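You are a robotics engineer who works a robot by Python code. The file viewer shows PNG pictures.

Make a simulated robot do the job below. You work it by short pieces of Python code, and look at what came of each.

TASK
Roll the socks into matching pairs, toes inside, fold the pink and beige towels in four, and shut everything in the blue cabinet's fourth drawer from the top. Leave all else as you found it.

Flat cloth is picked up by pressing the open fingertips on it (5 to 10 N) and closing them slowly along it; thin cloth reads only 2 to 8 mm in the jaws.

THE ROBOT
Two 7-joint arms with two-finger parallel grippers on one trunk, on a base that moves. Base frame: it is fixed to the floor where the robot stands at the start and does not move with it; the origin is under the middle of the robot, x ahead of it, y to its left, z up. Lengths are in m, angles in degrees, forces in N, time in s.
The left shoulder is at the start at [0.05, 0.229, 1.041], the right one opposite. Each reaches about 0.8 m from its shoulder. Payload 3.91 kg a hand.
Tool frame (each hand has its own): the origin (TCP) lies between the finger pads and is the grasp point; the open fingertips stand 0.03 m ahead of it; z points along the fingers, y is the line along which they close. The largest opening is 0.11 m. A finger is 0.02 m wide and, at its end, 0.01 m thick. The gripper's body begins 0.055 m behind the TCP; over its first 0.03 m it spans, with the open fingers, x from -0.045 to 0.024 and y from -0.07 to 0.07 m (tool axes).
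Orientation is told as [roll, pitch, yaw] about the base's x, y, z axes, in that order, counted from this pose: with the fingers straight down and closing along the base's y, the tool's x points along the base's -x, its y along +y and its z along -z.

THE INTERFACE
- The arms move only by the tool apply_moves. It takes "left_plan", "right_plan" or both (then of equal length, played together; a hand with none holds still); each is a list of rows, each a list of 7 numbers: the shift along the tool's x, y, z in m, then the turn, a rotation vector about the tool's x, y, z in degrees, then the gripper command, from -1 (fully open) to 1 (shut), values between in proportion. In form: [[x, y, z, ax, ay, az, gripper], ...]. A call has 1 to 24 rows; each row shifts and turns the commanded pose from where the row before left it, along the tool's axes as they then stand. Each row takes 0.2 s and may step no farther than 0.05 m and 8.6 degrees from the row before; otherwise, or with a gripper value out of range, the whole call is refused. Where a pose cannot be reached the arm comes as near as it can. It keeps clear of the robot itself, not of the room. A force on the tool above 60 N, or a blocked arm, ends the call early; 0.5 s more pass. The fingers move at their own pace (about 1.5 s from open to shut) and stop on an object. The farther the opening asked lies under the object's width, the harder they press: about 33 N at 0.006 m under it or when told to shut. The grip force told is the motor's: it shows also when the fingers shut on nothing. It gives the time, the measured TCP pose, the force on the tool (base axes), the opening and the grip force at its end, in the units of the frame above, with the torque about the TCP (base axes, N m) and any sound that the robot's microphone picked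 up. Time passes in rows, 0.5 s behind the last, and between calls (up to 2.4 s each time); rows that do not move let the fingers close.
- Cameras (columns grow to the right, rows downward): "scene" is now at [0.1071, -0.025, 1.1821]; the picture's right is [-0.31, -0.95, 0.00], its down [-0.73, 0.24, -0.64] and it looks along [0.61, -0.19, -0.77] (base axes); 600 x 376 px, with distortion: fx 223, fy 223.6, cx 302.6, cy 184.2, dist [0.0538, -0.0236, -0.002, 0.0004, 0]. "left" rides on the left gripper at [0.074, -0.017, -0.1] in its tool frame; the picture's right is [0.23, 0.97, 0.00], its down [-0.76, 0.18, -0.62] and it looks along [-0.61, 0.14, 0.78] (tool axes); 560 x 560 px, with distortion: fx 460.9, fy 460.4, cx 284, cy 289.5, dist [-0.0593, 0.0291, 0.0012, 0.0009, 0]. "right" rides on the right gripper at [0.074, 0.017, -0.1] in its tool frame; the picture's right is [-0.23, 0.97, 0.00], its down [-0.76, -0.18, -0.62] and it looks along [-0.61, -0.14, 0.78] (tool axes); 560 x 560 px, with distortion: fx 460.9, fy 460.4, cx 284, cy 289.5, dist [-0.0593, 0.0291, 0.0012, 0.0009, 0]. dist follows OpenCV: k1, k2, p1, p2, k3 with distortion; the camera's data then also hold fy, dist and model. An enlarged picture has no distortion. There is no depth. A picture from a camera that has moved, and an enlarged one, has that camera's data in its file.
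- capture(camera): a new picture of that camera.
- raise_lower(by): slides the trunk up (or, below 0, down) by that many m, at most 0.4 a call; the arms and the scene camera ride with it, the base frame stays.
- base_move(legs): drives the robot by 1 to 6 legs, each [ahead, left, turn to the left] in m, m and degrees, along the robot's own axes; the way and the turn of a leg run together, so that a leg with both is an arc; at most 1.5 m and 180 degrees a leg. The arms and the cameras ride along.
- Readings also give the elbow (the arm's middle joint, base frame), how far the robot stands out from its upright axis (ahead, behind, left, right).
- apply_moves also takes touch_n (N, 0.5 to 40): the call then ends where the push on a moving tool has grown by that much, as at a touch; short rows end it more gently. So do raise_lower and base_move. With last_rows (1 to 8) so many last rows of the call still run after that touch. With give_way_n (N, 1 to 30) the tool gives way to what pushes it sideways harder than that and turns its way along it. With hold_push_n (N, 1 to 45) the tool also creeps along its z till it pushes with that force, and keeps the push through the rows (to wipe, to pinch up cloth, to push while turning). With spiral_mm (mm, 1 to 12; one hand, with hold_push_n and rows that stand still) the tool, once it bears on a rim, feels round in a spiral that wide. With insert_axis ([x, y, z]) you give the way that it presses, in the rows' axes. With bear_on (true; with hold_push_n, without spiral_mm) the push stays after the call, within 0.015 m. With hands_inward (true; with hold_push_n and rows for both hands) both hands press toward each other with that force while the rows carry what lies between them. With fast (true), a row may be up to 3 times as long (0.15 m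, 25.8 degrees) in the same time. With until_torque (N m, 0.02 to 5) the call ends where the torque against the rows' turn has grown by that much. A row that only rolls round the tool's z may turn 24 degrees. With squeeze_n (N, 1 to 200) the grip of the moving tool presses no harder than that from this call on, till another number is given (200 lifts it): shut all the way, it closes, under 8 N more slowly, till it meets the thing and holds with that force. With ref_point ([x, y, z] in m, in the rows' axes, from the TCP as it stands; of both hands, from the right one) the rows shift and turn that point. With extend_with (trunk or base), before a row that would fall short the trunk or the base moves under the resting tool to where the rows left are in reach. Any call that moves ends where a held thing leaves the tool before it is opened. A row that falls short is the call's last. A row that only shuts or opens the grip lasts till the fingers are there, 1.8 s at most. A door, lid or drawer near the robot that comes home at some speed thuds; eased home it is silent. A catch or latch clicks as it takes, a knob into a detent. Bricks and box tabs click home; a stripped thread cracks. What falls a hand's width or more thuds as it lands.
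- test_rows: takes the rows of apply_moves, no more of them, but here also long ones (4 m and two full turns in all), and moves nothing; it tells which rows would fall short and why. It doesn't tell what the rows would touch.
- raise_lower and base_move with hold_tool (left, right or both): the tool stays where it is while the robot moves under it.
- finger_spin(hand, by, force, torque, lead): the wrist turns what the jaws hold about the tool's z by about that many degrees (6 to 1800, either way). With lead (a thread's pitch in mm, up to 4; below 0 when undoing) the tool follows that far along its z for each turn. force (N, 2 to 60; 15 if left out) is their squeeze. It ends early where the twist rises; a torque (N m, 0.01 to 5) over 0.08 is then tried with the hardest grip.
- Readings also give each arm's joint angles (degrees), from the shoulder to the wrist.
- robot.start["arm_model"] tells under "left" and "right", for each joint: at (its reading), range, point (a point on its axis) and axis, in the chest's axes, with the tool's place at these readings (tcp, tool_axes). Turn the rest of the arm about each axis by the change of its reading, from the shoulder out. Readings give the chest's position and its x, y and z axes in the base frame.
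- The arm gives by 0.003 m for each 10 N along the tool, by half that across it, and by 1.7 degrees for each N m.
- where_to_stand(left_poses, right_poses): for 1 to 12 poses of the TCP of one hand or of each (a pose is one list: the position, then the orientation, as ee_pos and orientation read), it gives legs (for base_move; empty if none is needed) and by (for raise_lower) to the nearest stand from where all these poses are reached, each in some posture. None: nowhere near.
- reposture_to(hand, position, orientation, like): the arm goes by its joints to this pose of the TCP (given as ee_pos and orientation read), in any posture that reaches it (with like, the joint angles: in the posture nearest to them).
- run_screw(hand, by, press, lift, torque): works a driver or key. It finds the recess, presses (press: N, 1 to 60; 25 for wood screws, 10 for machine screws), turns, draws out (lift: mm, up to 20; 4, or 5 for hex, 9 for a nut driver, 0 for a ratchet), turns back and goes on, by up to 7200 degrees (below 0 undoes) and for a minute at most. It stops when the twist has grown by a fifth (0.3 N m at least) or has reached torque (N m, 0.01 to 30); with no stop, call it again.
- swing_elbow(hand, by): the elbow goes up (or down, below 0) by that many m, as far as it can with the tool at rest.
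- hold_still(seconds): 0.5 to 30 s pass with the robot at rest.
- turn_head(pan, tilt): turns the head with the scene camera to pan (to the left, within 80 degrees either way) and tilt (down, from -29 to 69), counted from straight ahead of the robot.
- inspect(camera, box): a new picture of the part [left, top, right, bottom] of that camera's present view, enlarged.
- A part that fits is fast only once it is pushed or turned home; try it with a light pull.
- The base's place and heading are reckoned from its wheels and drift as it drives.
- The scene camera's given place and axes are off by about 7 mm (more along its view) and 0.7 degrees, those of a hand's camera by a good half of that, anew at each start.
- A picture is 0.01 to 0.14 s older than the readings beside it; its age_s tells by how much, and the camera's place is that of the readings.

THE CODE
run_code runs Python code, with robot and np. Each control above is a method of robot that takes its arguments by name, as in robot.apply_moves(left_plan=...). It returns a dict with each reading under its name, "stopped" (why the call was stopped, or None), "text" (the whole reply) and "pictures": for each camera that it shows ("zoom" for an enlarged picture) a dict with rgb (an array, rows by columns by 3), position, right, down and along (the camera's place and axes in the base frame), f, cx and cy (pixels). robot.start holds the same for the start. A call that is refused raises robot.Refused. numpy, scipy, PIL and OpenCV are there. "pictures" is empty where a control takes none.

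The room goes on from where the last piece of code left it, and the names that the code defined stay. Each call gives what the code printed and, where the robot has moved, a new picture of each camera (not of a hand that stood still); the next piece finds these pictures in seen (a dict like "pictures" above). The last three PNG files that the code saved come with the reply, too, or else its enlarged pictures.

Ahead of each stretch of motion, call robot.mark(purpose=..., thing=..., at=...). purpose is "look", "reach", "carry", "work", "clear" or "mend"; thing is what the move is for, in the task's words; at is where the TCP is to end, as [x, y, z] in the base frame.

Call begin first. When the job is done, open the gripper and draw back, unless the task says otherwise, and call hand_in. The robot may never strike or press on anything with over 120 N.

Request:
begin()

```text
The code runs in /workdir/runs/start0.
clock: 0.0
left_ee_pos: [0.4129, 0.1624, 0.7786]
left_orientation: [0.1, -0.1, -0.5]
left_force: [0.0, 0.0, 0.0]
left_ft_torque: [0.0, 0.0, 0.0]
left_finger_gap: 0.1098
left_gripper_force: 0.1
left_joint angles: [62.5, 42.3, -70.3, 111.8, 71.3, -97.7, 64.2]
left_elbow: [0.2679, 0.424, 0.9349]
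right_ee_pos: [0.3763, -0.1723, 0.8055]
right_orientation: [-0.4, 0.0, 0.2]
right_force: [0.0, 0.0, 0.0]
right_ft_torque: [0.0, 0.0, 0.0]
right_finger_gap: 0.1098
right_gripper_force: 0.1
right_joint angles: [67.0, 47.6, -72.6, 121.2, -103.3, 98.2, -109.8]
right_elbow: [0.2581, -0.4449, 0.959]
trunk travel left (down, up): [-0.261, 0.242]
robot x, y, heading: [0.0007, -0.0003, 0.3]
stands out: [0.46, 0.3, 0.49, 0.51]
chest position: [-0.0001, 0.0002, 1.0407]
chest axes: [[1.0, 0.0, 0.0], [0.0, 1.0, 0.0], [0.0, 0.0, 1.0]]
head pan, tilt: [-17.8, 50.5]
at 0 s; pictures: scene, right, left
```

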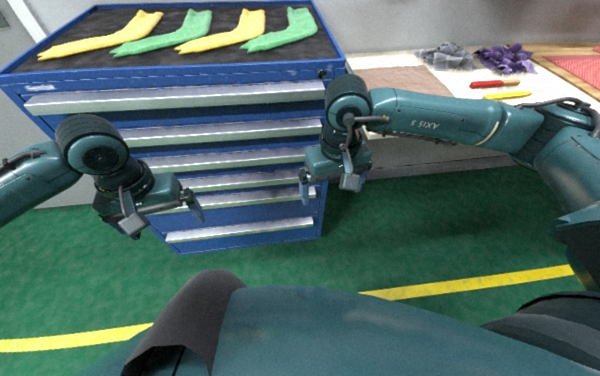

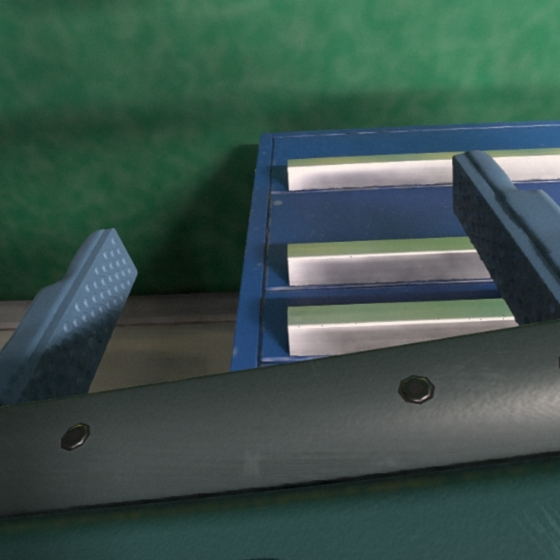

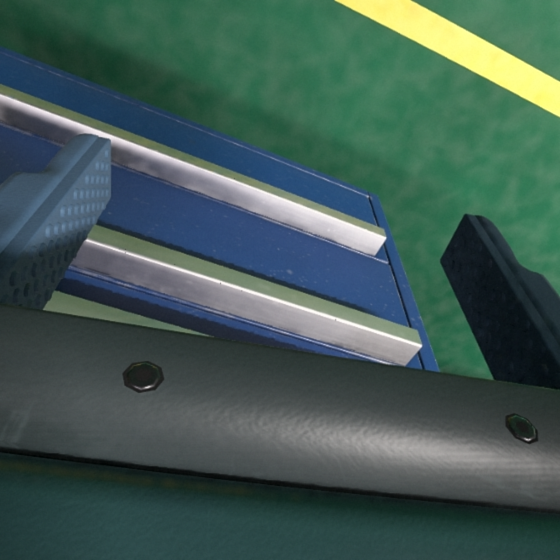

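```python
import json
def show(d,ind=0):
    for k,v in d.items():
        if k=='pictures':
            for c,p in v.items(): print(c,{kk:(vv if kk!='rgb' else vv.shape) for kk,vv in p.items()})
        else: print(k,':',v)
show(robot.start)
print([m for m in dir(robot) if not m.startswith('_')])
r=robot.inspect(camera='scene',box=[0,0,360,120])
r=robot.inspect(camera='scene',box=[320,0,600,150])
r=robot.inspect(camera='scene',box=[0,50,360,270])
```

```text
stopped : None
text : clock: 0.0
left_ee_pos: [0.4129, 0.1624, 0.7786]
left_orientation: [0.1, -0.1, -0.5]
left_force: [0.0, 0.0, 0.0]
left_ft_torque: [0.0, 0.0, 0.0]
left_finger_gap: 0.1098
left_gripper_force: 0.1
left_joint angles: [62.5, 42.3, -70.3, 111.8, 71.3, -97.7, 64.2]
left_elbow: [0.2679, 0.424, 0.9349]
right_ee_pos: [0.3763, -0.1723, 0.8055]
right_orientation: [-0.4, 0.0, 0.2]
right_force: [0.0, 0.0, 0.0]
right_ft_torque: [0.0, 0.0, 0.0]
right_finger_gap: 0.1098
right_gripper_force: 0.1
right_joint angles: [67.0, 47.6, -72.6, 121.2, -103.3, 98.2, -109.8]
right_elbow: [0.2581, -0.4449, 0.959]
trunk travel left (down, up): [-0.261, 0.242]
robot x, y, heading: [0.0007, -0.0003, 0.3]
stands out: [0.46, 0.3, 0.49, 0.51]
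chest position: [-0.0001, 0.0002, 1.0407]
chest axes: [[1.0, 0.0, 0.0], [0.0, 1.0, 0.0], [0.0, 0.0, 1.0]]
head pan, tilt: [-17.8, 50.5]
clock : 0.0
left_ee_pos : [0.4129, 0.1624, 0.7786]
left_orientation : [0.1, -0.1, -0.5]
left_force : [0.0, 0.0, 0.0]
left_ft_torque : [0.0, 0.0, 0.0]
left_finger_gap : 0.1098
left_gripper_force : 0.1
left_joint angles : [62.5, 42.3, -70.3, 111.8, 71.3, -97.7, 64.2]
left_elbow : [0.2679, 0.424, 0.9349]
right_ee_pos : [0.3763, -0.1723, 0.8055]
right_orientation : [-0.4, 0.0, 0.2]
right_force : [0.0, 0.0, 0.0]
right_ft_torque : [0.0, 0.0, 0.0]
right_finger_gap : 0.1098
right_gripper_force : 0.1
right_joint angles : [67.0, 47.6, -72.6, 121.2, -103.3, 98.2, -109.8]
right_elbow : [0.2581, -0.4449, 0.959]
trunk travel left (down, up) : [-0.261, 0.242]
robot x, y, heading : [0.0007, -0.0003, 0.3]
stands out : [0.46, 0.3, 0.49, 0.51]
chest position : [-0.0001, 0.0002, 1.0407]
chest axes : [[1.0, 0.0, 0.0], [0.0, 1.0, 0.0], [0.0, 0.0, 1.0]]
head pan, tilt : [-17.8, 50.5]
scene {'position': array([ 0.1071, -0.025 ,  1.1821]), 'right': array([-0.3052, -0.9523,  0.    ]), 'down': array([-0.7344,  0.2354, -0.6365]), 'along': array([ 0.6062, -0.1943, -0.7712]), 'f': 223.0, 'cx': 302.6, 'cy': 184.2, 'fy': 223.6, 'dist': array([ 0.0538, -0.0236, -0.002 ,  0.0004,  0.    ]), 'model': 'radial', 'age_s': 0.018, 'rgb': (376, 600, 3)}
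right {'position': array([ 0.302 , -0.1553,  0.9051]), 'right': array([ 0.2242,  0.9746, -0.0063]), 'down': array([ 0.7612, -0.1709,  0.6256]), 'along': array([ 0.6086, -0.145 , -0.7801]), 'f': 460.9, 'cx': 284.0, 'cy': 289.5, 'fy': 460.4, 'dist': array([-0.0593,  0.0291,  0.0012,  0.0009,  0.    ]), 'model': 'radial', 'age_s': 0.039, 'rgb': (560, 560, 3)}
left {'position': array([0.3391, 0.1455, 0.8783]), 'right': array([-0.2179,  0.9759,  0.001 ]), 'down': array([0.761 , 0.1693, 0.6262]), 'along': array([ 0.611 ,  0.1372, -0.7796]), 'f': 460.9, 'cx': 284.0, 'cy': 289.5, 'fy': 460.4, 'dist': array([-0.0593,  0.0291,  0.0012,  0.0009,  0.    ]), 'model': 'radial', 'age_s': 0.045, 'rgb': (560, 560, 3)}
arm_model : {'left': {'at': [62.54, 42.27, -70.27, 111.76, 71.33, -97.73, 64.18], 'range': [[-66.0, 170.0], [-23.0, 147.0], [-147.0, 147.0], [2.0, 144.0], [-164.0, 164.0], [-115.0, 115.0], [-172.0, 172.0]], 'point': [[0.05, 0.1646, 0.0], [0.05, 0.229, 0.0], [0.1111, 0.2916, -0.0317], [0.2679, 0.4236, -0.1056], [0.326, 0.3448, -0.0991], [0.4123, 0.162, -0.0718], [0.4124, 0.1621, -0.1268]], 'axis': [[0.0, -1.0, 0.0], [0.4611, 0.0, 0.8874], [-0.6567, -0.6726, 0.3412], [-0.2326, -0.2498, -0.94], [-0.4228, 0.8963, -0.1336], [-0.9042, -0.427, -0.0033], [-0.0026, -0.0022, 1.0]], 'slides': [False, False, False, False, False, False, False], 'tcp': [0.4128, 0.1624, -0.2618], 'tool_axes': [[-1.0, 0.0095, -0.0026], [0.0095, 1.0, 0.0022], [0.0026, 0.0022, -1.0]]}, 'right': {'at': [66.97, 47.58, -72.56, 121.22, -103.32, 98.22, -109.84], 'range': [[-66.0, 170.0], [-23.0, 147.0], [-147.0, 147.0], [2.0, 144.0], [-164.0, 164.0], [-115.0, 115.0], [-172.0, 172.0]], 'point': [[0.05, -0.1646, 0.0], [0.05, -0.229, 0.0], [0.1077, -0.2977, -0.0245], [0.2578, -0.445, -0.0818], [0.3083, -0.3614, -0.0731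], [0.3761, -0.171, -0.0452], [0.3762, -0.1714, -0.1002]], 'axis': [[0.0, -1.0, 0.0], [-0.3912, 0.0, -0.9203], [0.6208, -0.7382, -0.2639], [0.1695, -0.2022, 0.9646], [0.3328, 0.933, 0.1371], [-0.9417, 0.3363, -0.0028], [0.0006, -0.0065, -1.0]], 'slides': [False, False, False, False, False, False, False], 'tcp': [0.3763, -0.1723, -0.2352], 'tool_axes': [[-1.0, -0.0032, -0.0006], [-0.0032, 1.0, -0.0065], [0.0006, -0.0065, -1.0]]}}
['Refused', 'start']
at 0 s; pictures: 002_zoom.png, 003_zoom.png, 004_zoom.png
```

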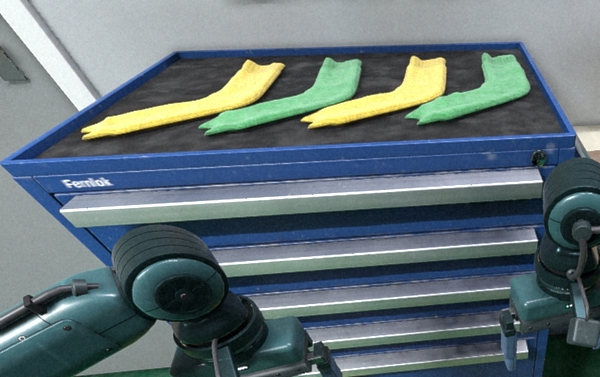

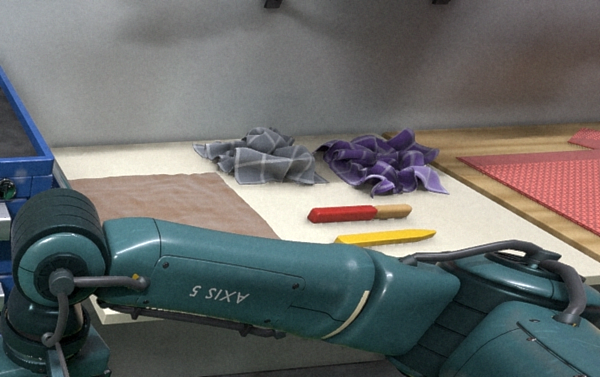

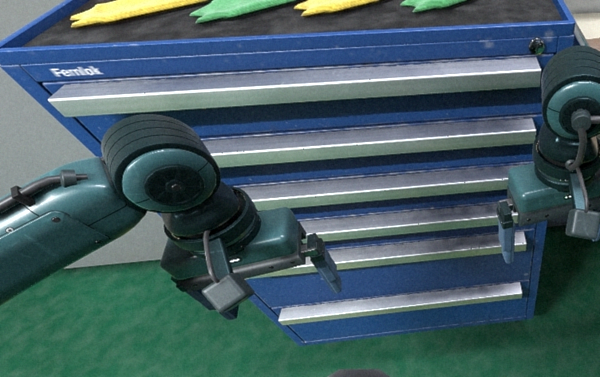

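```python
import numpy as np, cv2, pickle
from PIL import Image
from scipy.spatial.transform import Rotation as Rot
np.set_printoptions(precision=4,suppress=True,linewidth=160)
def Kof(p): return np.array([[p['f'],0,p['cx']],[0,p.get('fy',p['f']),p['cy']],[0,0,1.]])
def Dof(p): return np.array(p['dist'],float) if p.get('dist') is not None else np.zeros(5)
def Rof(p):
    M=np.array([p['right'],p['down'],p['along']],float).T
    U,S,Vt=np.linalg.svd(M); return U@Vt
def ray(p,u,v):
    q=cv2.undistortPointsIter(np.array([[[u,v]]],float),Kof(p),Dof(p),None,None,(3,50,1e-9))[0,0]
    d=Rof(p)@np.array([q[0],q[1],1.]); return np.array(p['position'],float),d/np.linalg.norm(d)
def onz(p,u,v,z):
    o,d=ray(p,u,v); return o+d*(z-o[2])/d[2]
def onplane(p,u,v,pt,n):
    o,d=ray(p,u,v); n=np.array(n,float); return o+d*((np.array(pt)-o)@n)/(d@n)
def proj(p,P):
    P=np.atleast_2d(np.array(P,float)); c=(P-np.array(p['position']))@Rof(p)
    uv,_=cv2.projectPoints(c.reshape(-1,1,3),np.zeros(3),np.zeros(3),Kof(p),Dof(p)); return uv.reshape(-1,2)
def tri(obs):
    A=np.zeros((3,3));b=np.zeros(3);rs=[]
    for p,u,v in obs:
        o,d=ray(p,u,v);M=np.eye(3)-np.outer(d,d);A+=M;b+=M@o;rs.append((o,M))
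    X=np.linalg.solve(A,b); return X,[float(np.linalg.norm(M@(X-o))) for o,M in rs]
def save(a,name,s=1):
    im=Image.fromarray(np.ascontiguousarray(a))
    if s!=1: im=im.resize((int(im.width*s),int(im.height*s)),Image.BICUBIC)
    im.save(name)
def cap(c='scene'):
    return robot.capture(camera=c)['pictures'][c]
def zoom(c,box):
    return robot.inspect(camera=c,box=list(box))['pictures']['zoom']
P={}
P['s0']=robot.start['pictures']['scene'];P['l0']=robot.start['pictures']['left'];P['r0']=robot.start['pictures']['right']
P['z0a']=zoom('scene',[0,0,200,125]);P['z0b']=zoom('scene',[180,0,380,125]);P['z0c']=zoom('scene',[160,100,360,270])
print({k:(v if k!='rgb' else v.shape) for k,v in P['z0a'].items()})
robot.mark(purpose='look',thing='towels on the benches',at=[0.3763,-0.1723,0.8055])
r=robot.turn_head(pan=-55,tilt=25)
print(r['text'])
```

```text
{'position': array([ 0.1071, -0.025 ,  1.1821]), 'right': array([-0.3052, -0.9523,  0.    ]), 'down': array([-0.7344,  0.2354, -0.6365]), 'along': array([ 0.6062, -0.1943, -0.7712]), 'f': 641.1, 'cx': 886.3, 'cy': 537.3, 'age_s': 0.018, 'rgb': (377, 600, 3)}
clock: 1.4
left_ee_pos: [0.4129, 0.1624, 0.7786]
left_orientation: [0.1, -0.1, -0.5]
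left_force: [0.0, -0.1, -0.1]
left_ft_torque: [0.01, 0.0, 0.0]
left_finger_gap: 0.1098
left_gripper_force: 0.0
left_joint angles: [62.5, 42.3, -70.3, 111.8, 71.3, -97.7, 64.2]
left_elbow: [0.2679, 0.424, 0.9349]
right_ee_pos: [0.3763, -0.1723, 0.8055]
right_orientation: [-0.4, 0.0, 0.2]
right_force: [0.0, 0.1, 0.1]
right_ft_torque: [-0.02, 0.0, 0.0]
right_finger_gap: 0.1098
right_gripper_force: 0.0
right_joint angles: [67.0, 47.6, -72.6, 121.2, -103.3, 98.2, -109.8]
right_elbow: [0.2581, -0.4449, 0.959]
trunk travel left (down, up): [-0.261, 0.242]
robot x, y, heading: [0.0007, -0.0003, 0.3]
stands out: [0.46, 0.3, 0.49, 0.51]
chest position: [-0.0001, 0.0002, 1.0407]
chest axes: [[1.0, 0.0, 0.0], [0.0, 1.0, 0.0], [0.0, 0.0, 1.0]]
head pan, tilt: [-55.0, 25.0]
at 1 s; pictures: scene, 005_zoom.png, 006_zoom.png, 007_zoom.png
```

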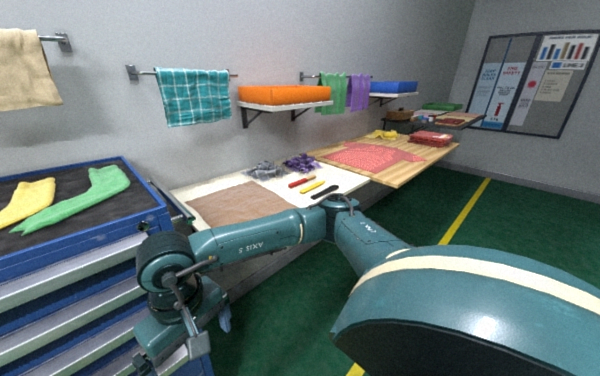

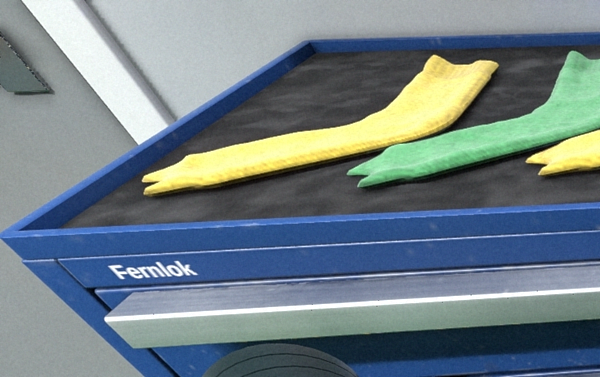

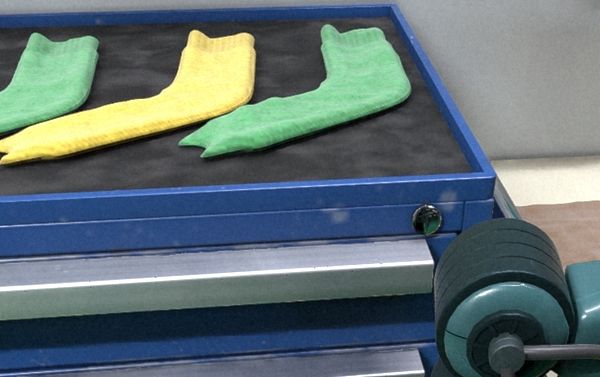

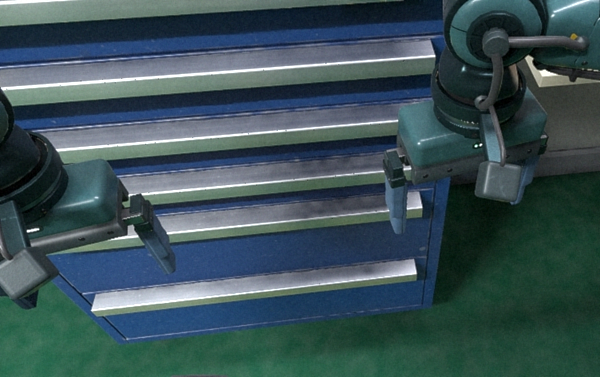

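```python
P['s1']=seen['scene']
P['z1a']=zoom('scene',[0,0,260,160]);P['z1b']=zoom('scene',[150,130,380,270]);P['z1c']=zoom('scene',[280,60,500,200])
```

```text
at 1 s; pictures: 010_zoom.png, 011_zoom.png, 012_zoom.png
```

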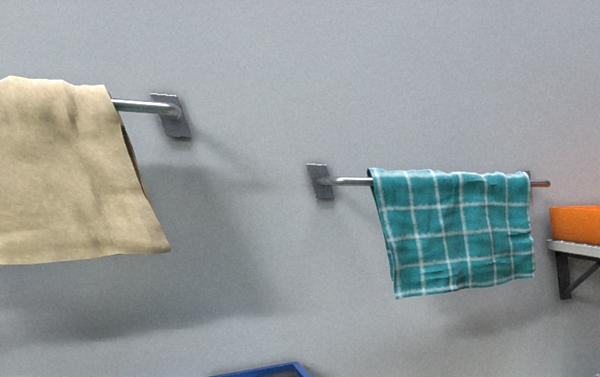

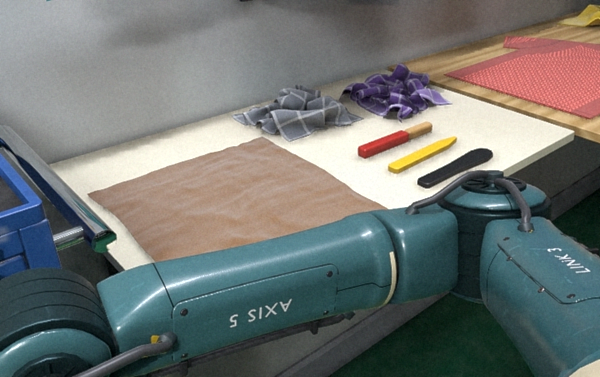

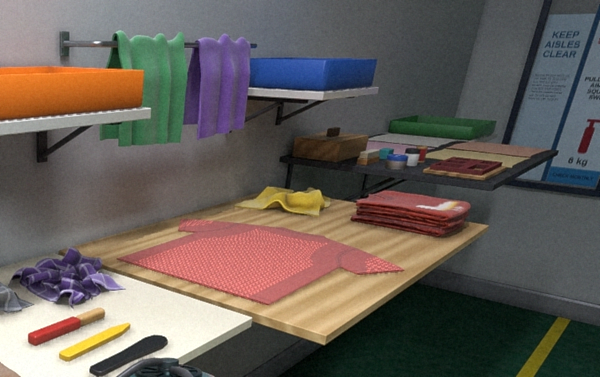

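```python
P['z1d']=zoom('scene',[385,85,485,148])
P['z1e']=zoom('scene',[170,165,300,246])
robot.mark(purpose='look',thing='pink and beige towels',at=[0.3763,-0.1723,0.8055])
r=robot.turn_head(pan=25,tilt=15)
P['s2']=r['pictures'].get('scene') 
print(r['pictures'].keys())
```

```text
dict_keys([])
at 3 s; pictures: scene, 013_zoom.png, 014_zoom.png
```

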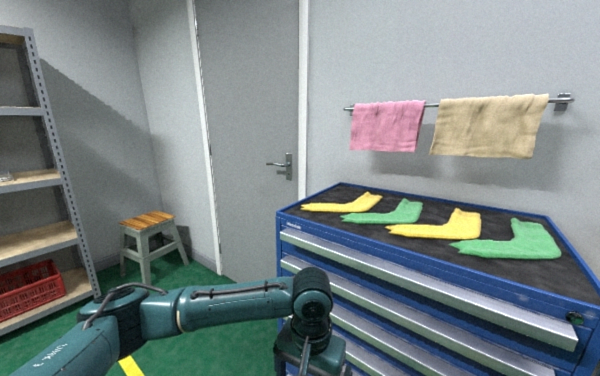

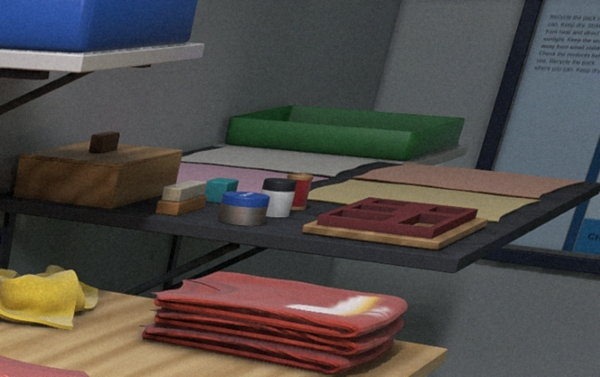

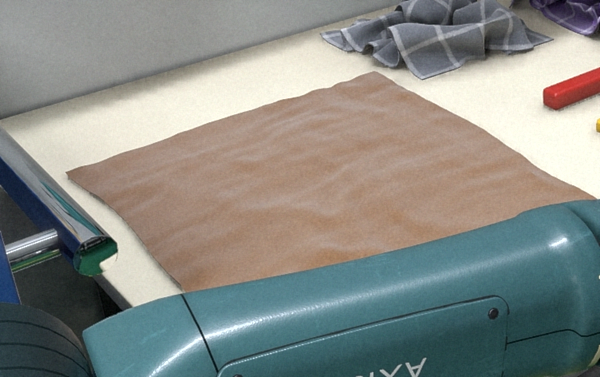

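```python
P['s2']=seen['scene']
print({k:(v if k!='rgb' else v.shape) for k,v in P['s2'].items()})
P['z2a']=zoom('scene',[335,80,455,170]);P['z2b']=zoom('scene',[420,75,590,180]);P['z2c']=zoom('scene',[270,165,600,376])
```

```text
{'position': array([0.121 , 0.0429, 1.2406]), 'right': array([ 0.4233, -0.906 ,  0.    ]), 'down': array([-0.2348, -0.1097, -0.9658]), 'along': array([ 0.875 ,  0.4089, -0.2592]), 'f': 223.0, 'cx': 302.6, 'cy': 184.2, 'fy': 223.6, 'dist': array([ 0.0538, -0.0236, -0.002 ,  0.0004,  0.    ]), 'model': 'radial', 'age_s': 0.044, 'rgb': (376, 600, 3)}
at 3 s; pictures: 017_zoom.png, 018_zoom.png, 019_zoom.png
```

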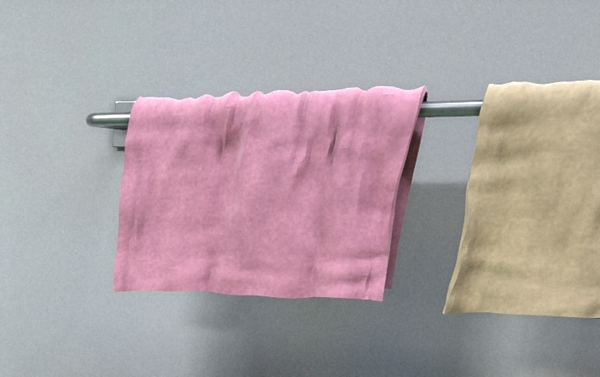

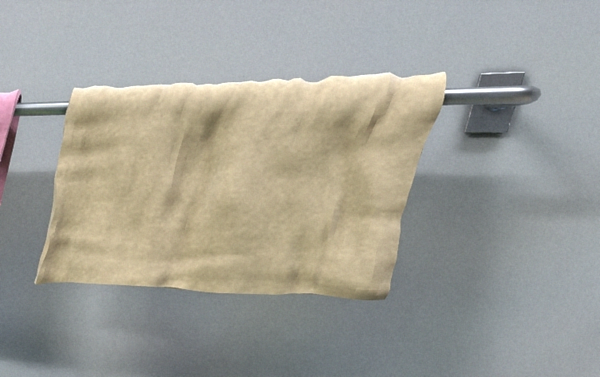

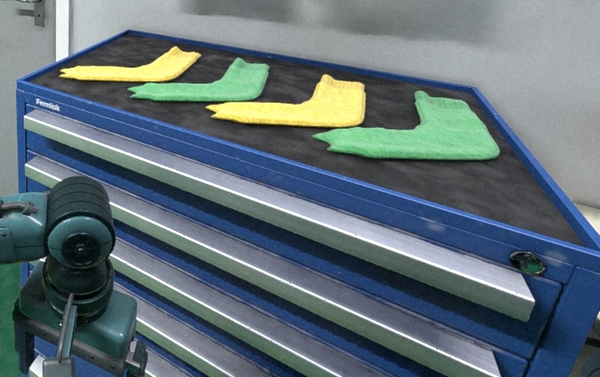

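```python
print('FL',tri([(P['z0a'],2,236),(P['z2c'],17,81)]))
print('BL',tri([(P['z0a'],308,41),(P['z2c'],128,30)]))
print('BR',tri([(P['z0b'],395,5),(P['z2c'],475,88),(P['s1'],123,156)]))
print('FR',tri([(P['z0b'],495,176),(P['s1'],171,214)]))
print('lock',tri([(P['z0b'],428,219),(P['z2c'],527,262)]))
print('bottom right floor',onz(P['z0c'],434,305,0), onz(P['r0'],262,134,0))
print('bottom left floor',onz(P['z0c'],123,343,0), onz(P['l0'],378,194,0))
print('BRc',tri([(P['z0c'],434,305),(P['r0'],262,134)]))
print('BLc',tri([(P['z0c'],123,343),(P['l0'],378,194)]))
print('h6 right top front',tri([(P['z0c'],417,273),(P['r0'],288,166)]))
print('h5 right top front',tri([(P['z0c'],422,205),(P['r0'],288,257)]))
print('rail plate',tri([(P['z1a'],172,115),(P['z2b'],498,103)]))
print('beige br',tri([(P['z1a'],171,251),(P['z2b'],389,298)]))
save(P['s1']['rgb'][130:376,0:300],'a.png',4)
save(P['s0']['rgb'][0:280,0:380],'b.png',3)
```

```text
FL (array([0.63  , 0.3621, 1.0004]), [0.002617007257266558, 0.0026170072572663807])
BL (array([1.0404, 0.2894, 0.9999]), [0.004583568431869847, 0.004583568431869893])
BR (array([ 0.9309, -0.3171,  0.9977]), [0.002713917047806015, 0.006025359034298595, 0.003748791944152531])
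FR (array([ 0.4607, -0.2177,  1.0187]), [0.006931548488306439, 0.006931548488306473])
lock (array([ 0.5237, -0.1989,  0.9738]), [0.0026769615151888727, 0.0026769615151889165])
bottom right floor [ 0.6273 -0.3024  0.    ] [ 0.6107 -0.2773  0.    ]
bottom left floor [0.7646 0.4548 0.    ] [0.7325 0.4368 0.    ]
BRc (array([ 0.5362, -0.2507,  0.2122]), [0.002933060632275712, 0.0029330606322756653])
BLc (array([0.6083, 0.3428, 0.2794]), [0.0016545672413824468, 0.0016545672413823482])
h6 right top front (array([ 0.522 , -0.2039,  0.3914]), [0.0006571884364741167, 0.0006571884364741685])
h5 right top front (array([ 0.512 , -0.2009,  0.6009]), [0.0038174270207179508, 0.003817427020717886])
rail plate (array([ 0.9048, -0.274 ,  1.2895]), [0.005148557181685072, 0.005148557181685706])
beige br (array([ 0.8266, -0.2152,  1.1622]), [0.0034624049084876485, 0.003462404908488062])
at 3 s; pictures: a.png, b.png
```

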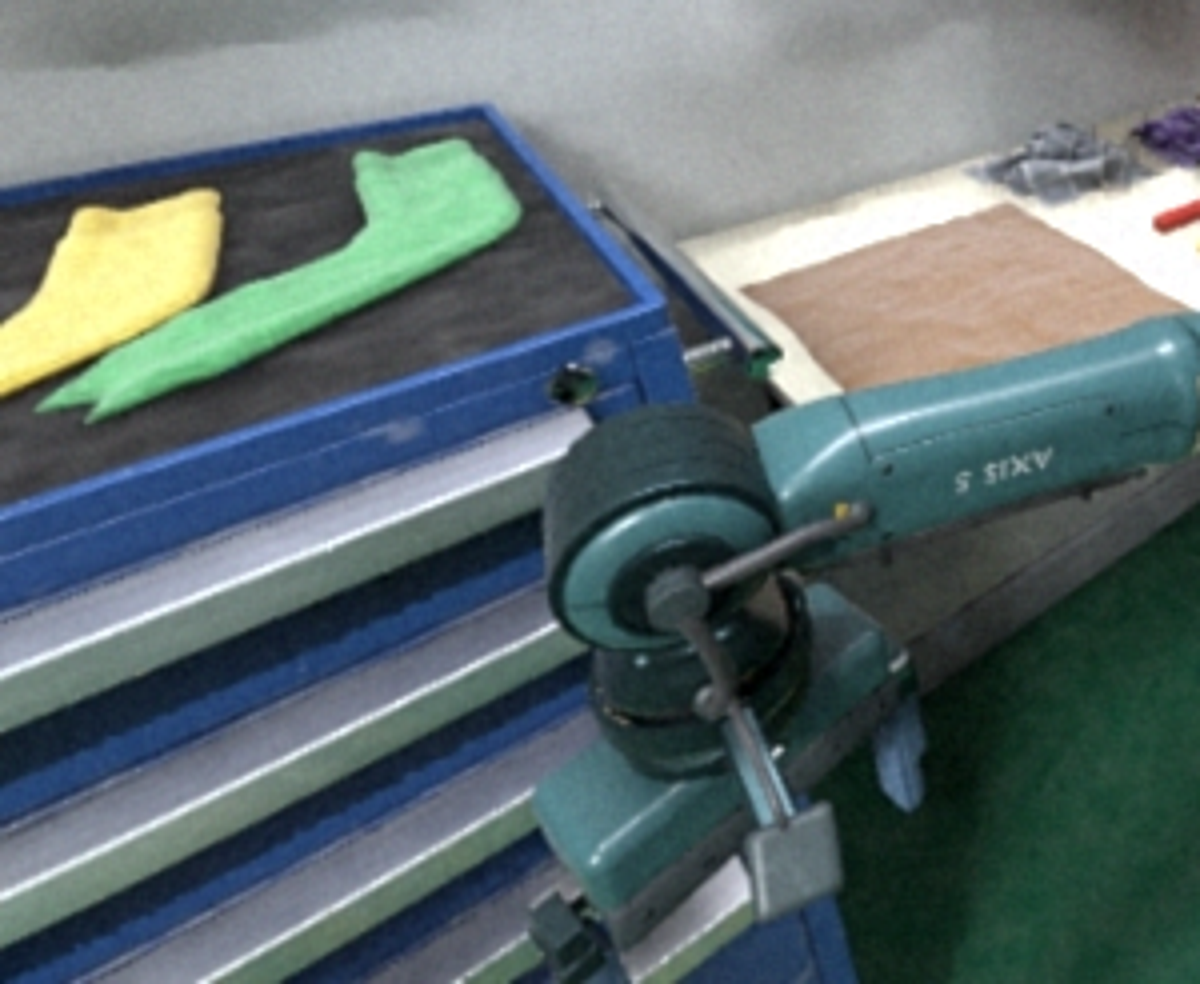

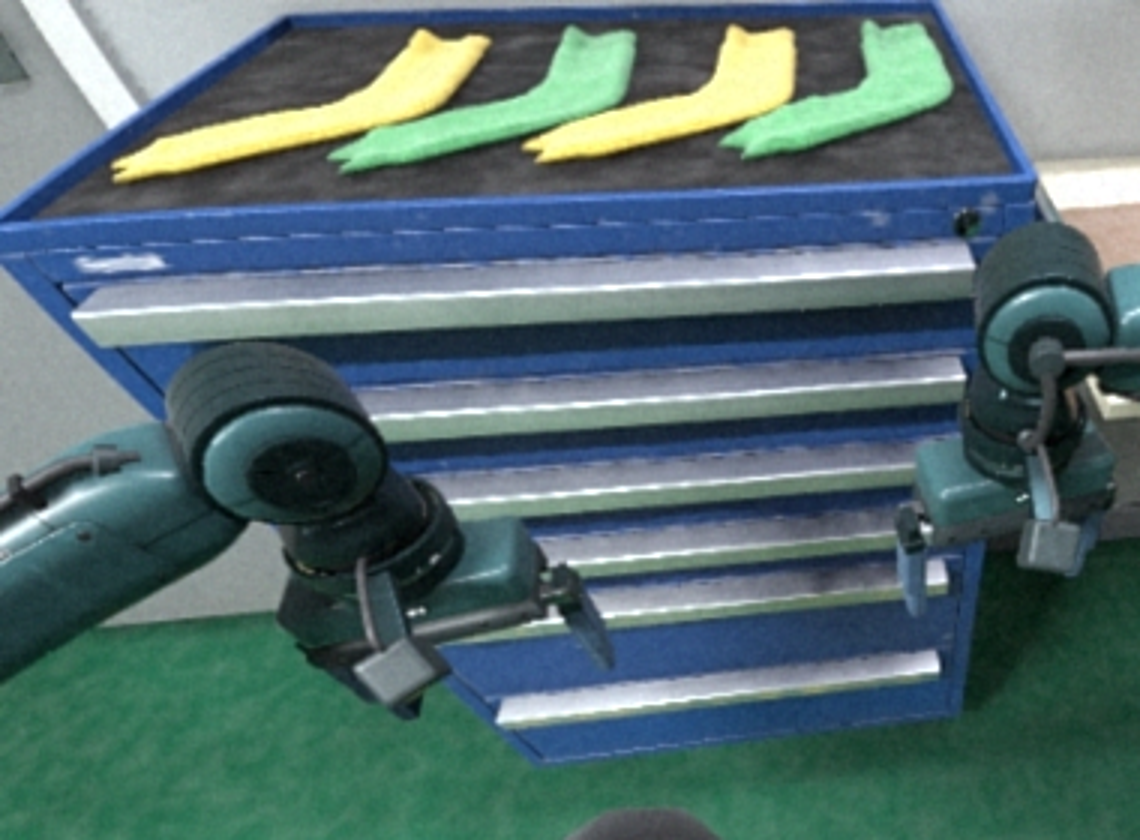

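```python
robot.mark(purpose='reach',thing='socks on the cabinet top',at=[0.3763,-0.1723,1.0455])
r=robot.raise_lower(by=0.24)
r=robot.turn_head(pan=3,tilt=30)
print(r['text'])
P['s3']=cap()
```

```text
clock: 8.1
left_ee_pos: [0.4128, 0.1627, 1.0185]
left_orientation: [0.1, -0.2, -0.5]
left_force: [0.2, -0.4, -0.2]
left_ft_torque: [0.06, 0.03, 0.0]
left_finger_gap: 0.1098
left_gripper_force: 0.1
left_joint angles: [62.9, 42.4, -70.4, 111.9, 71.7, -97.7, 64.3]
left_elbow: [0.2679, 0.424, 1.1751]
right_ee_pos: [0.3764, -0.1722, 1.0447]
right_orientation: [-0.4, 0.0, 0.2]
right_force: [0.4, 0.3, -0.2]
right_ft_torque: [-0.05, 0.05, 0.0]
right_finger_gap: 0.1098
right_gripper_force: 0.2
right_joint angles: [67.4, 47.6, -72.8, 121.3, -103.0, 98.2, -109.7]
right_elbow: [0.258, -0.4449, 1.1979]
trunk travel left (down, up): [-0.501, 0.002]
robot x, y, heading: [0.0007, -0.0003, 0.3]
stands out: [0.46, 0.3, 0.49, 0.51]
chest position: [0.0003, 0.0, 1.2785]
chest axes: [[1.0, 0.0, 0.0], [0.0, 1.0, 0.0], [0.0, 0.0, 1.0]]
head pan, tilt: [3.0, 29.9]
at 8 s; pictures: scene, right, left
```

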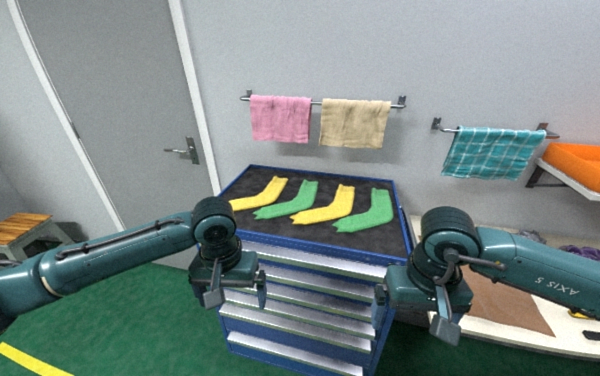

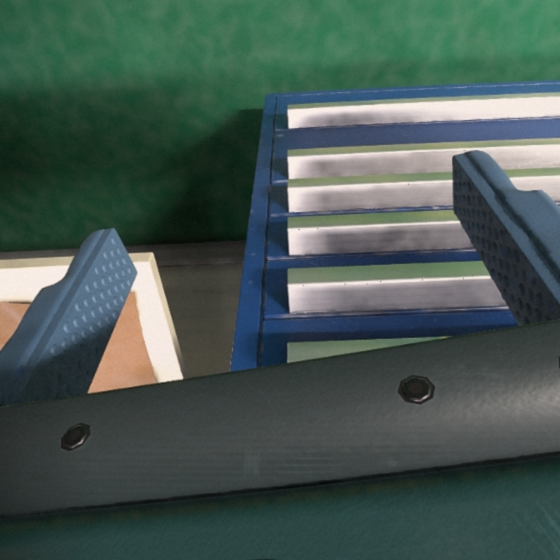

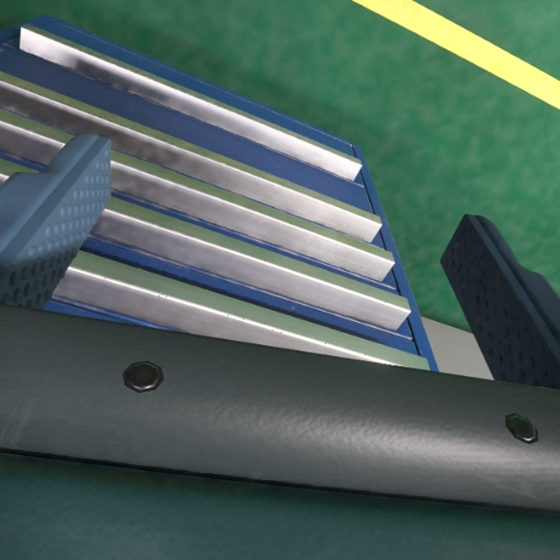

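```python
P['l3']=seen['left'];P['r3']=seen['right']
P['z3a']=zoom('scene',[210,150,420,282]);P['z3b']=zoom('scene',[230,70,420,189]);P['z3c']=zoom('scene',[310,175,410,238])
```

```text
at 8 s; pictures: 024_zoom.png, 025_zoom.png, 026_zoom.png
```

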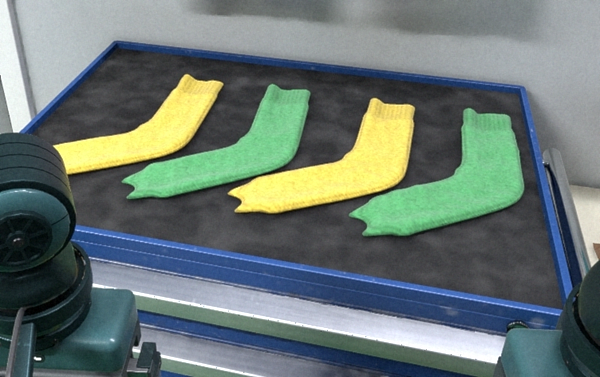

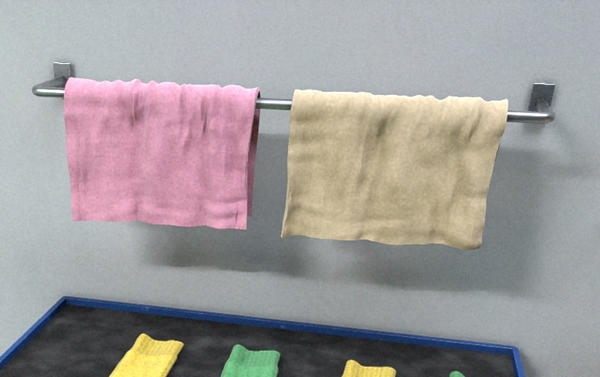

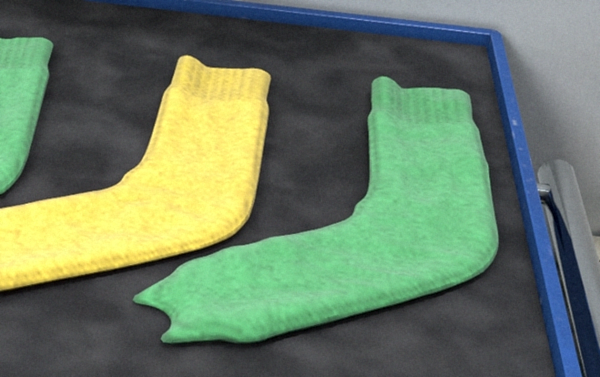

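```python
def T(name,*o):
    X,e=tri(list(o)); print(name,X,np.round(e,4)); return X
BL=T('BL',(P['z0a'],308,41),(P['z2c'],128,30),(P['z3a'],114,41),(P['z3b'],63,297))
BR=T('BR',(P['z0b'],395,5),(P['z2c'],475,88),(P['z3a'],525,87),(P['z3c'],499,31))
T('g2 tip a',(P['z0b'],179,144),(P['z2c'],313,137),(P['z3c'],133,299))
T('g2 tip b',(P['z0b'],201,157),(P['z2c'],327,150),(P['z3c'],162,340))
T('g1 tip a',(P['z0a'],347,174),(P['z3a'],122,181))
T('g1 tip b',(P['z0a'],358,186),(P['z3a'],127,198))
T('y2 tip a',(P['z0a'],526,161),(P['z3a'],228,193))
T('y2 tip b',(P['z0a'],539,174),(P['z3a'],235,211))
T('pink bl',(P['z2a'],114,291),(P['z3b'],72,220))
T('pink br',(P['z2a'],383,301),(P['z3b'],247,229))
T('pink br back',(P['z2a'],393,289),(P['z3b'],252,216))
T('pink tl',(P['z2a'],137,98),(P['z3b'],69,79))
T('pink tr',(P['z2a'],426,87),(P['z3b'],259,88))
T('beige bl',(P['z2a'],443,313),(P['z3b'],282,237))
T('beige br',(P['z2b'],389,298),(P['z3b'],481,248),(P['z1a'],171,251))
T('beige tl',(P['z2b'],74,88),(P['z3b'],295,90))
T('beige tr',(P['z2b'],445,72),(P['z3b'],507,100))
T('rail r end',(P['z2b'],538,94),(P['z3b'],552,118))
T('rail l end',(P['z2a'],88,120),(P['z3b'],34,91))
T('plate r tr',(P['z2b'],524,72),(P['z3b'],556,84))
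T('plate l tl',(P['z2a'],116,101),(P['z3b'],54,62))
def ortho(p,z,x0,x1,y0,y1,res=0.001,Rz=None,o=(0,0),grid=0.05):
    # image up=+x, left=+y in frame (o,Rz)
    xs=np.arange(x1,x0,-res);ys=np.arange(y1,y0,-res)
    X,Y=np.meshgrid(xs,ys,indexing='ij')
    Q=np.stack([X.ravel(),Y.ravel()],1)
    if Rz is not None:
        c,s=np.cos(Rz),np.sin(Rz);Q=Q@np.array([[c,s],[-s,c]])
    Q=Q+np.array(o)
    W=np.c_[Q,np.full(len(Q),z)]
    c=(W-np.array(p['position']))@Rof(p)
    x=c[:,0]/c[:,2];y=c[:,1]/c[:,2];r2=x*x+y*y;k=Dof(p)
    f=1+k[0]*r2+k[1]*r2*r2+k[4]*r2**3
    xd=x*f+2*k[2]*x*y+k[3]*(r2+2*x*x);yd=y*f+k[2]*(r2+2*y*y)+2*k[3]*x*y
    u=p['f']*xd+p['cx'];v=p.get('fy',p['f'])*yd+p['cy']
    bad=(c[:,2]<0.01)|((r2>2.8)&(np.abs(k).sum()>0));u[bad]=-9
    im=cv2.remap(p['rgb'],u.reshape(X.shape).astype('f4'),v.reshape(X.shape).astype('f4'),cv2.INTER_CUBIC).copy()
    if grid:
        ov=im.copy()
        for gx in np.arange(np.ceil(x0/grid),x1/grid)*grid:
            i=int(round((x1-gx)/res));cv2.line(ov,(0,i),(im.shape[1],i),(255,255,255),1);cv2.putText(im,'%.2f'%gx,(2,i-2),0,0.4,(255,60,60),1);cv2.putText(ov,'%.2f'%gx,(2,i-2),0,0.4,(255,60,60),1)
        for gy in np.arange(np.ceil(y0/grid),y1/grid)*grid:
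            j=int(round((y1-gy)/res));cv2.line(ov,(j,0),(j,im.shape[0]),(255,255,255),1);cv2.putText(im,'%.2f'%gy,(j+2,12),0,0.4,(255,60,60),1);cv2.putText(ov,'%.2f'%gy,(j+2,12),0,0.4,(255,60,60),1)
        im=cv2.addWeighted(im,0.75,ov,0.25,0)
    return im
save(ortho(P['z3a'],0.98,0.5,1.15,-0.42,0.45,0.0008),'a.png')
save(ortho(P['z2c'],0.98,0.5,1.15,-0.42,0.45,0.0008),'b.png')
```

```text
BL [1.1248 0.3173 0.9814] [0.0061 0.0071 0.003  0.0021]
BR [ 1.002  -0.3449  0.9781] [0.0053 0.0073 0.0007 0.0017]
g2 tip a [ 0.6907 -0.0618  0.9751] [0.0037 0.0064 0.0033]
g2 tip b [ 0.6581 -0.0737  0.9762] [0.0036 0.0058 0.0025]
g1 tip a [0.7376 0.2093 0.9796] [0.0009 0.0009]
g1 tip b [0.7029 0.1943 0.9822] [0.0011 0.0011]
y2 tip a [0.7205 0.079  0.9802] [0.0011 0.0011]
y2 tip b [0.687  0.0678 0.9816] [0.0009 0.0009]
pink bl [1.0325 0.2611 1.1385] [0.0036 0.0036]
pink br [0.9898 0.0269 1.1455] [0.0023 0.0023]
pink br back [1.0179 0.0206 1.153 ] [0.003 0.003]
pink tl [1.0448 0.2502 1.3146] [0.0015 0.0015]
pink tr [1.0057 0.0154 1.3121] [0.0021 0.0021]
beige bl [ 0.9803 -0.0172  1.1392] [0.0019 0.0019]
beige br [ 0.8945 -0.2346  1.1578] [0.008  0.0049 0.0067]
beige tl [ 0.9963 -0.0266  1.3117] [0.0024 0.0024]
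beige tr [ 0.9535 -0.2564  1.31  ] [0.0029 0.0029]
rail r end [ 0.9482 -0.3066  1.2927] [0.0028 0.0028]
rail l end [1.0608 0.3004 1.2975] [0.002 0.002]
plate r tr [ 1.0374 -0.3346  1.3146] [0.0014 0.0014]
plate l tl [1.1469 0.2951 1.3207] [0.002 0.002]
at 8 s; pictures: a.png, b.png
```

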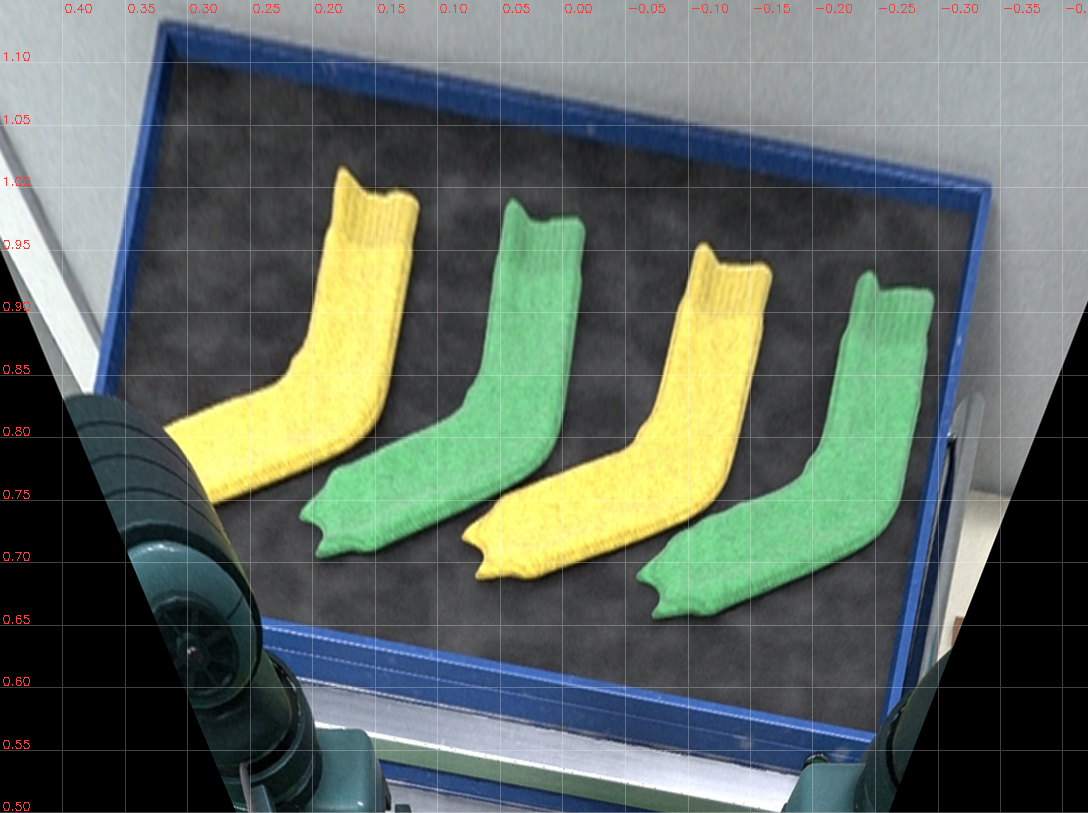

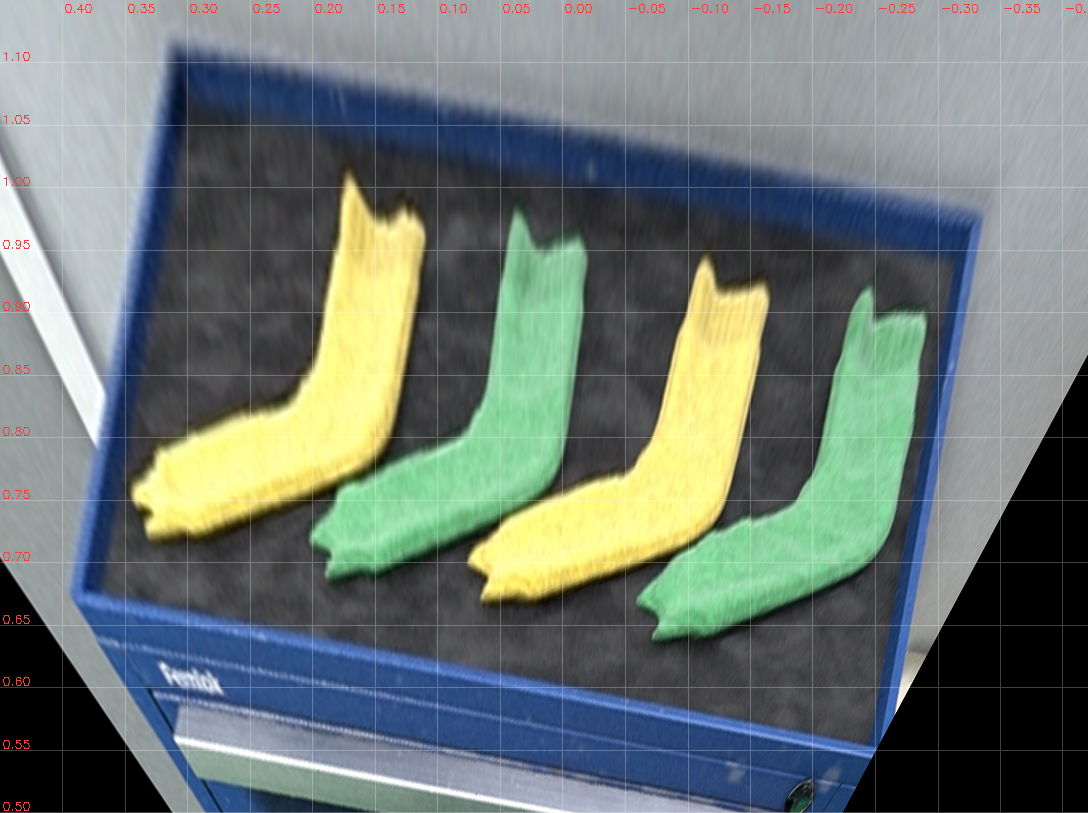

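```python
save(P['r3']['rgb'][70:380,220:460],'a.png',3)
save(P['l3']['rgb'][120:400,280:460],'b.png',3)
save(P['r0']['rgb'][110:380,220:460],'c.png',3)
T('h6 R',(P['r0'],288,166),(P['r3'],288,108))
T('h5 R',(P['r0'],288,257),(P['r3'],288,154))
T('h4 R',(P['r0'],288,323),(P['r3'],288,186))
T('h6 L',(P['l0'],386,238),(P['l3'],362,166))
T('h5 L',(P['l0'],422,345),(P['l3'],381,225))
AM=robot.start['arm_model']
def fk(hand,q,full=False):
    m=AM[hand];R=np.eye(3);t=np.zeros(3);pts=[];axs=[]
    for i in range(7):
        a=np.array(m['axis'][i],float);a/=np.linalg.norm(a);p=np.array(m['point'][i],float)
        pts.append(R@p+t);axs.append(R@a)
        Ri=Rot.from_rotvec(a*np.radians(q[i]-m['at'][i])).as_matrix()
        t=R@(p-Ri@p)+t;R=R@Ri
    A=np.array(m['tool_axes'],float).T;U,S,Vt=np.linalg.svd(A);A=U@Vt
    if full: return R@np.array(m['tcp'])+t,R@A,np.array(pts),np.array(axs)
    return R@np.array(m['tcp'])+t,R@A
for h in('left','right'):
    print(fk(h,[0,0,0,0,0,0,0],True))
    print(fk(h,r[h+'_joint angles'])[0]+np.array(r['chest position']),r[h+'_ee_pos'])
```

```text
h6 R [ 0.5403 -0.2086  0.3471] [0.0001 0.0001]
h5 R [ 0.5359 -0.2077  0.5588] [0.0001 0.0001]
h4 R [ 0.5427 -0.2092  0.6395] [0.0001 0.0001]
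h6 L [0.6409 0.3568 0.3412] [0.0004 0.0004]
h5 L [0.6399 0.3569 0.5472] [0.0013 0.0013]
(array([ 0.0502,  0.2289, -0.8001]), array([[-1.    ,  0.0001,  0.0002],
       [ 0.0001,  1.    , -0.0001],
       [-0.0002, -0.0001, -1.    ]]), array([[ 0.05  ,  0.1646,  0.    ],
       [ 0.05  ,  0.229 ,  0.    ],
       [ 0.05  ,  0.229 , -0.093 ],
       [ 0.07  ,  0.229 , -0.31  ],
       [ 0.0501,  0.2289, -0.4061],
       [ 0.0502,  0.229 , -0.6101],
       [ 0.0502,  0.2289, -0.6651]]), array([[ 0.    , -1.    ,  0.    ],
       [ 1.    ,  0.    ,  0.0001],
       [-0.0001,  0.0001,  1.    ],
       [-0.0001, -1.    ,  0.0001],
       [-0.0001,  0.0001,  1.    ],
       [-0.    , -1.    ,  0.0001],
       [-0.0002,  0.0001,  1.    ]]))
[0.4129 0.1625 1.0185] [0.4128, 0.1627, 1.0185]
(array([ 0.0502, -0.2292, -0.8001]), array([[-1.    ,  0.0002, -0.    ],
       [ 0.0002,  1.    , -0.0001],
       [ 0.    , -0.0001, -1.    ]]), array([[ 0.05  , -0.1646,  0.    ],
       [ 0.05  , -0.229 ,  0.    ],
       [ 0.05  , -0.2291, -0.093 ],
       [ 0.0701, -0.229 , -0.31  ],
       [ 0.0501, -0.2291, -0.406 ],
       [ 0.0502, -0.2292, -0.6101],
       [ 0.0502, -0.2291, -0.6651]]), array([[ 0.    , -1.    ,  0.    ],
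       [-1.    ,  0.    , -0.    ],
       [ 0.    ,  0.    , -1.    ],
       [-0.0001, -1.    ,  0.0001],
       [-0.    , -0.0001, -1.    ],
       [-0.0002, -1.    ,  0.0001],
       [-0.    , -0.0001, -1.    ]]))
[ 0.3763 -0.1721  1.0447] [0.3764, -0.1722, 1.0447]
at 8 s; pictures: a.png, b.png, c.png
```

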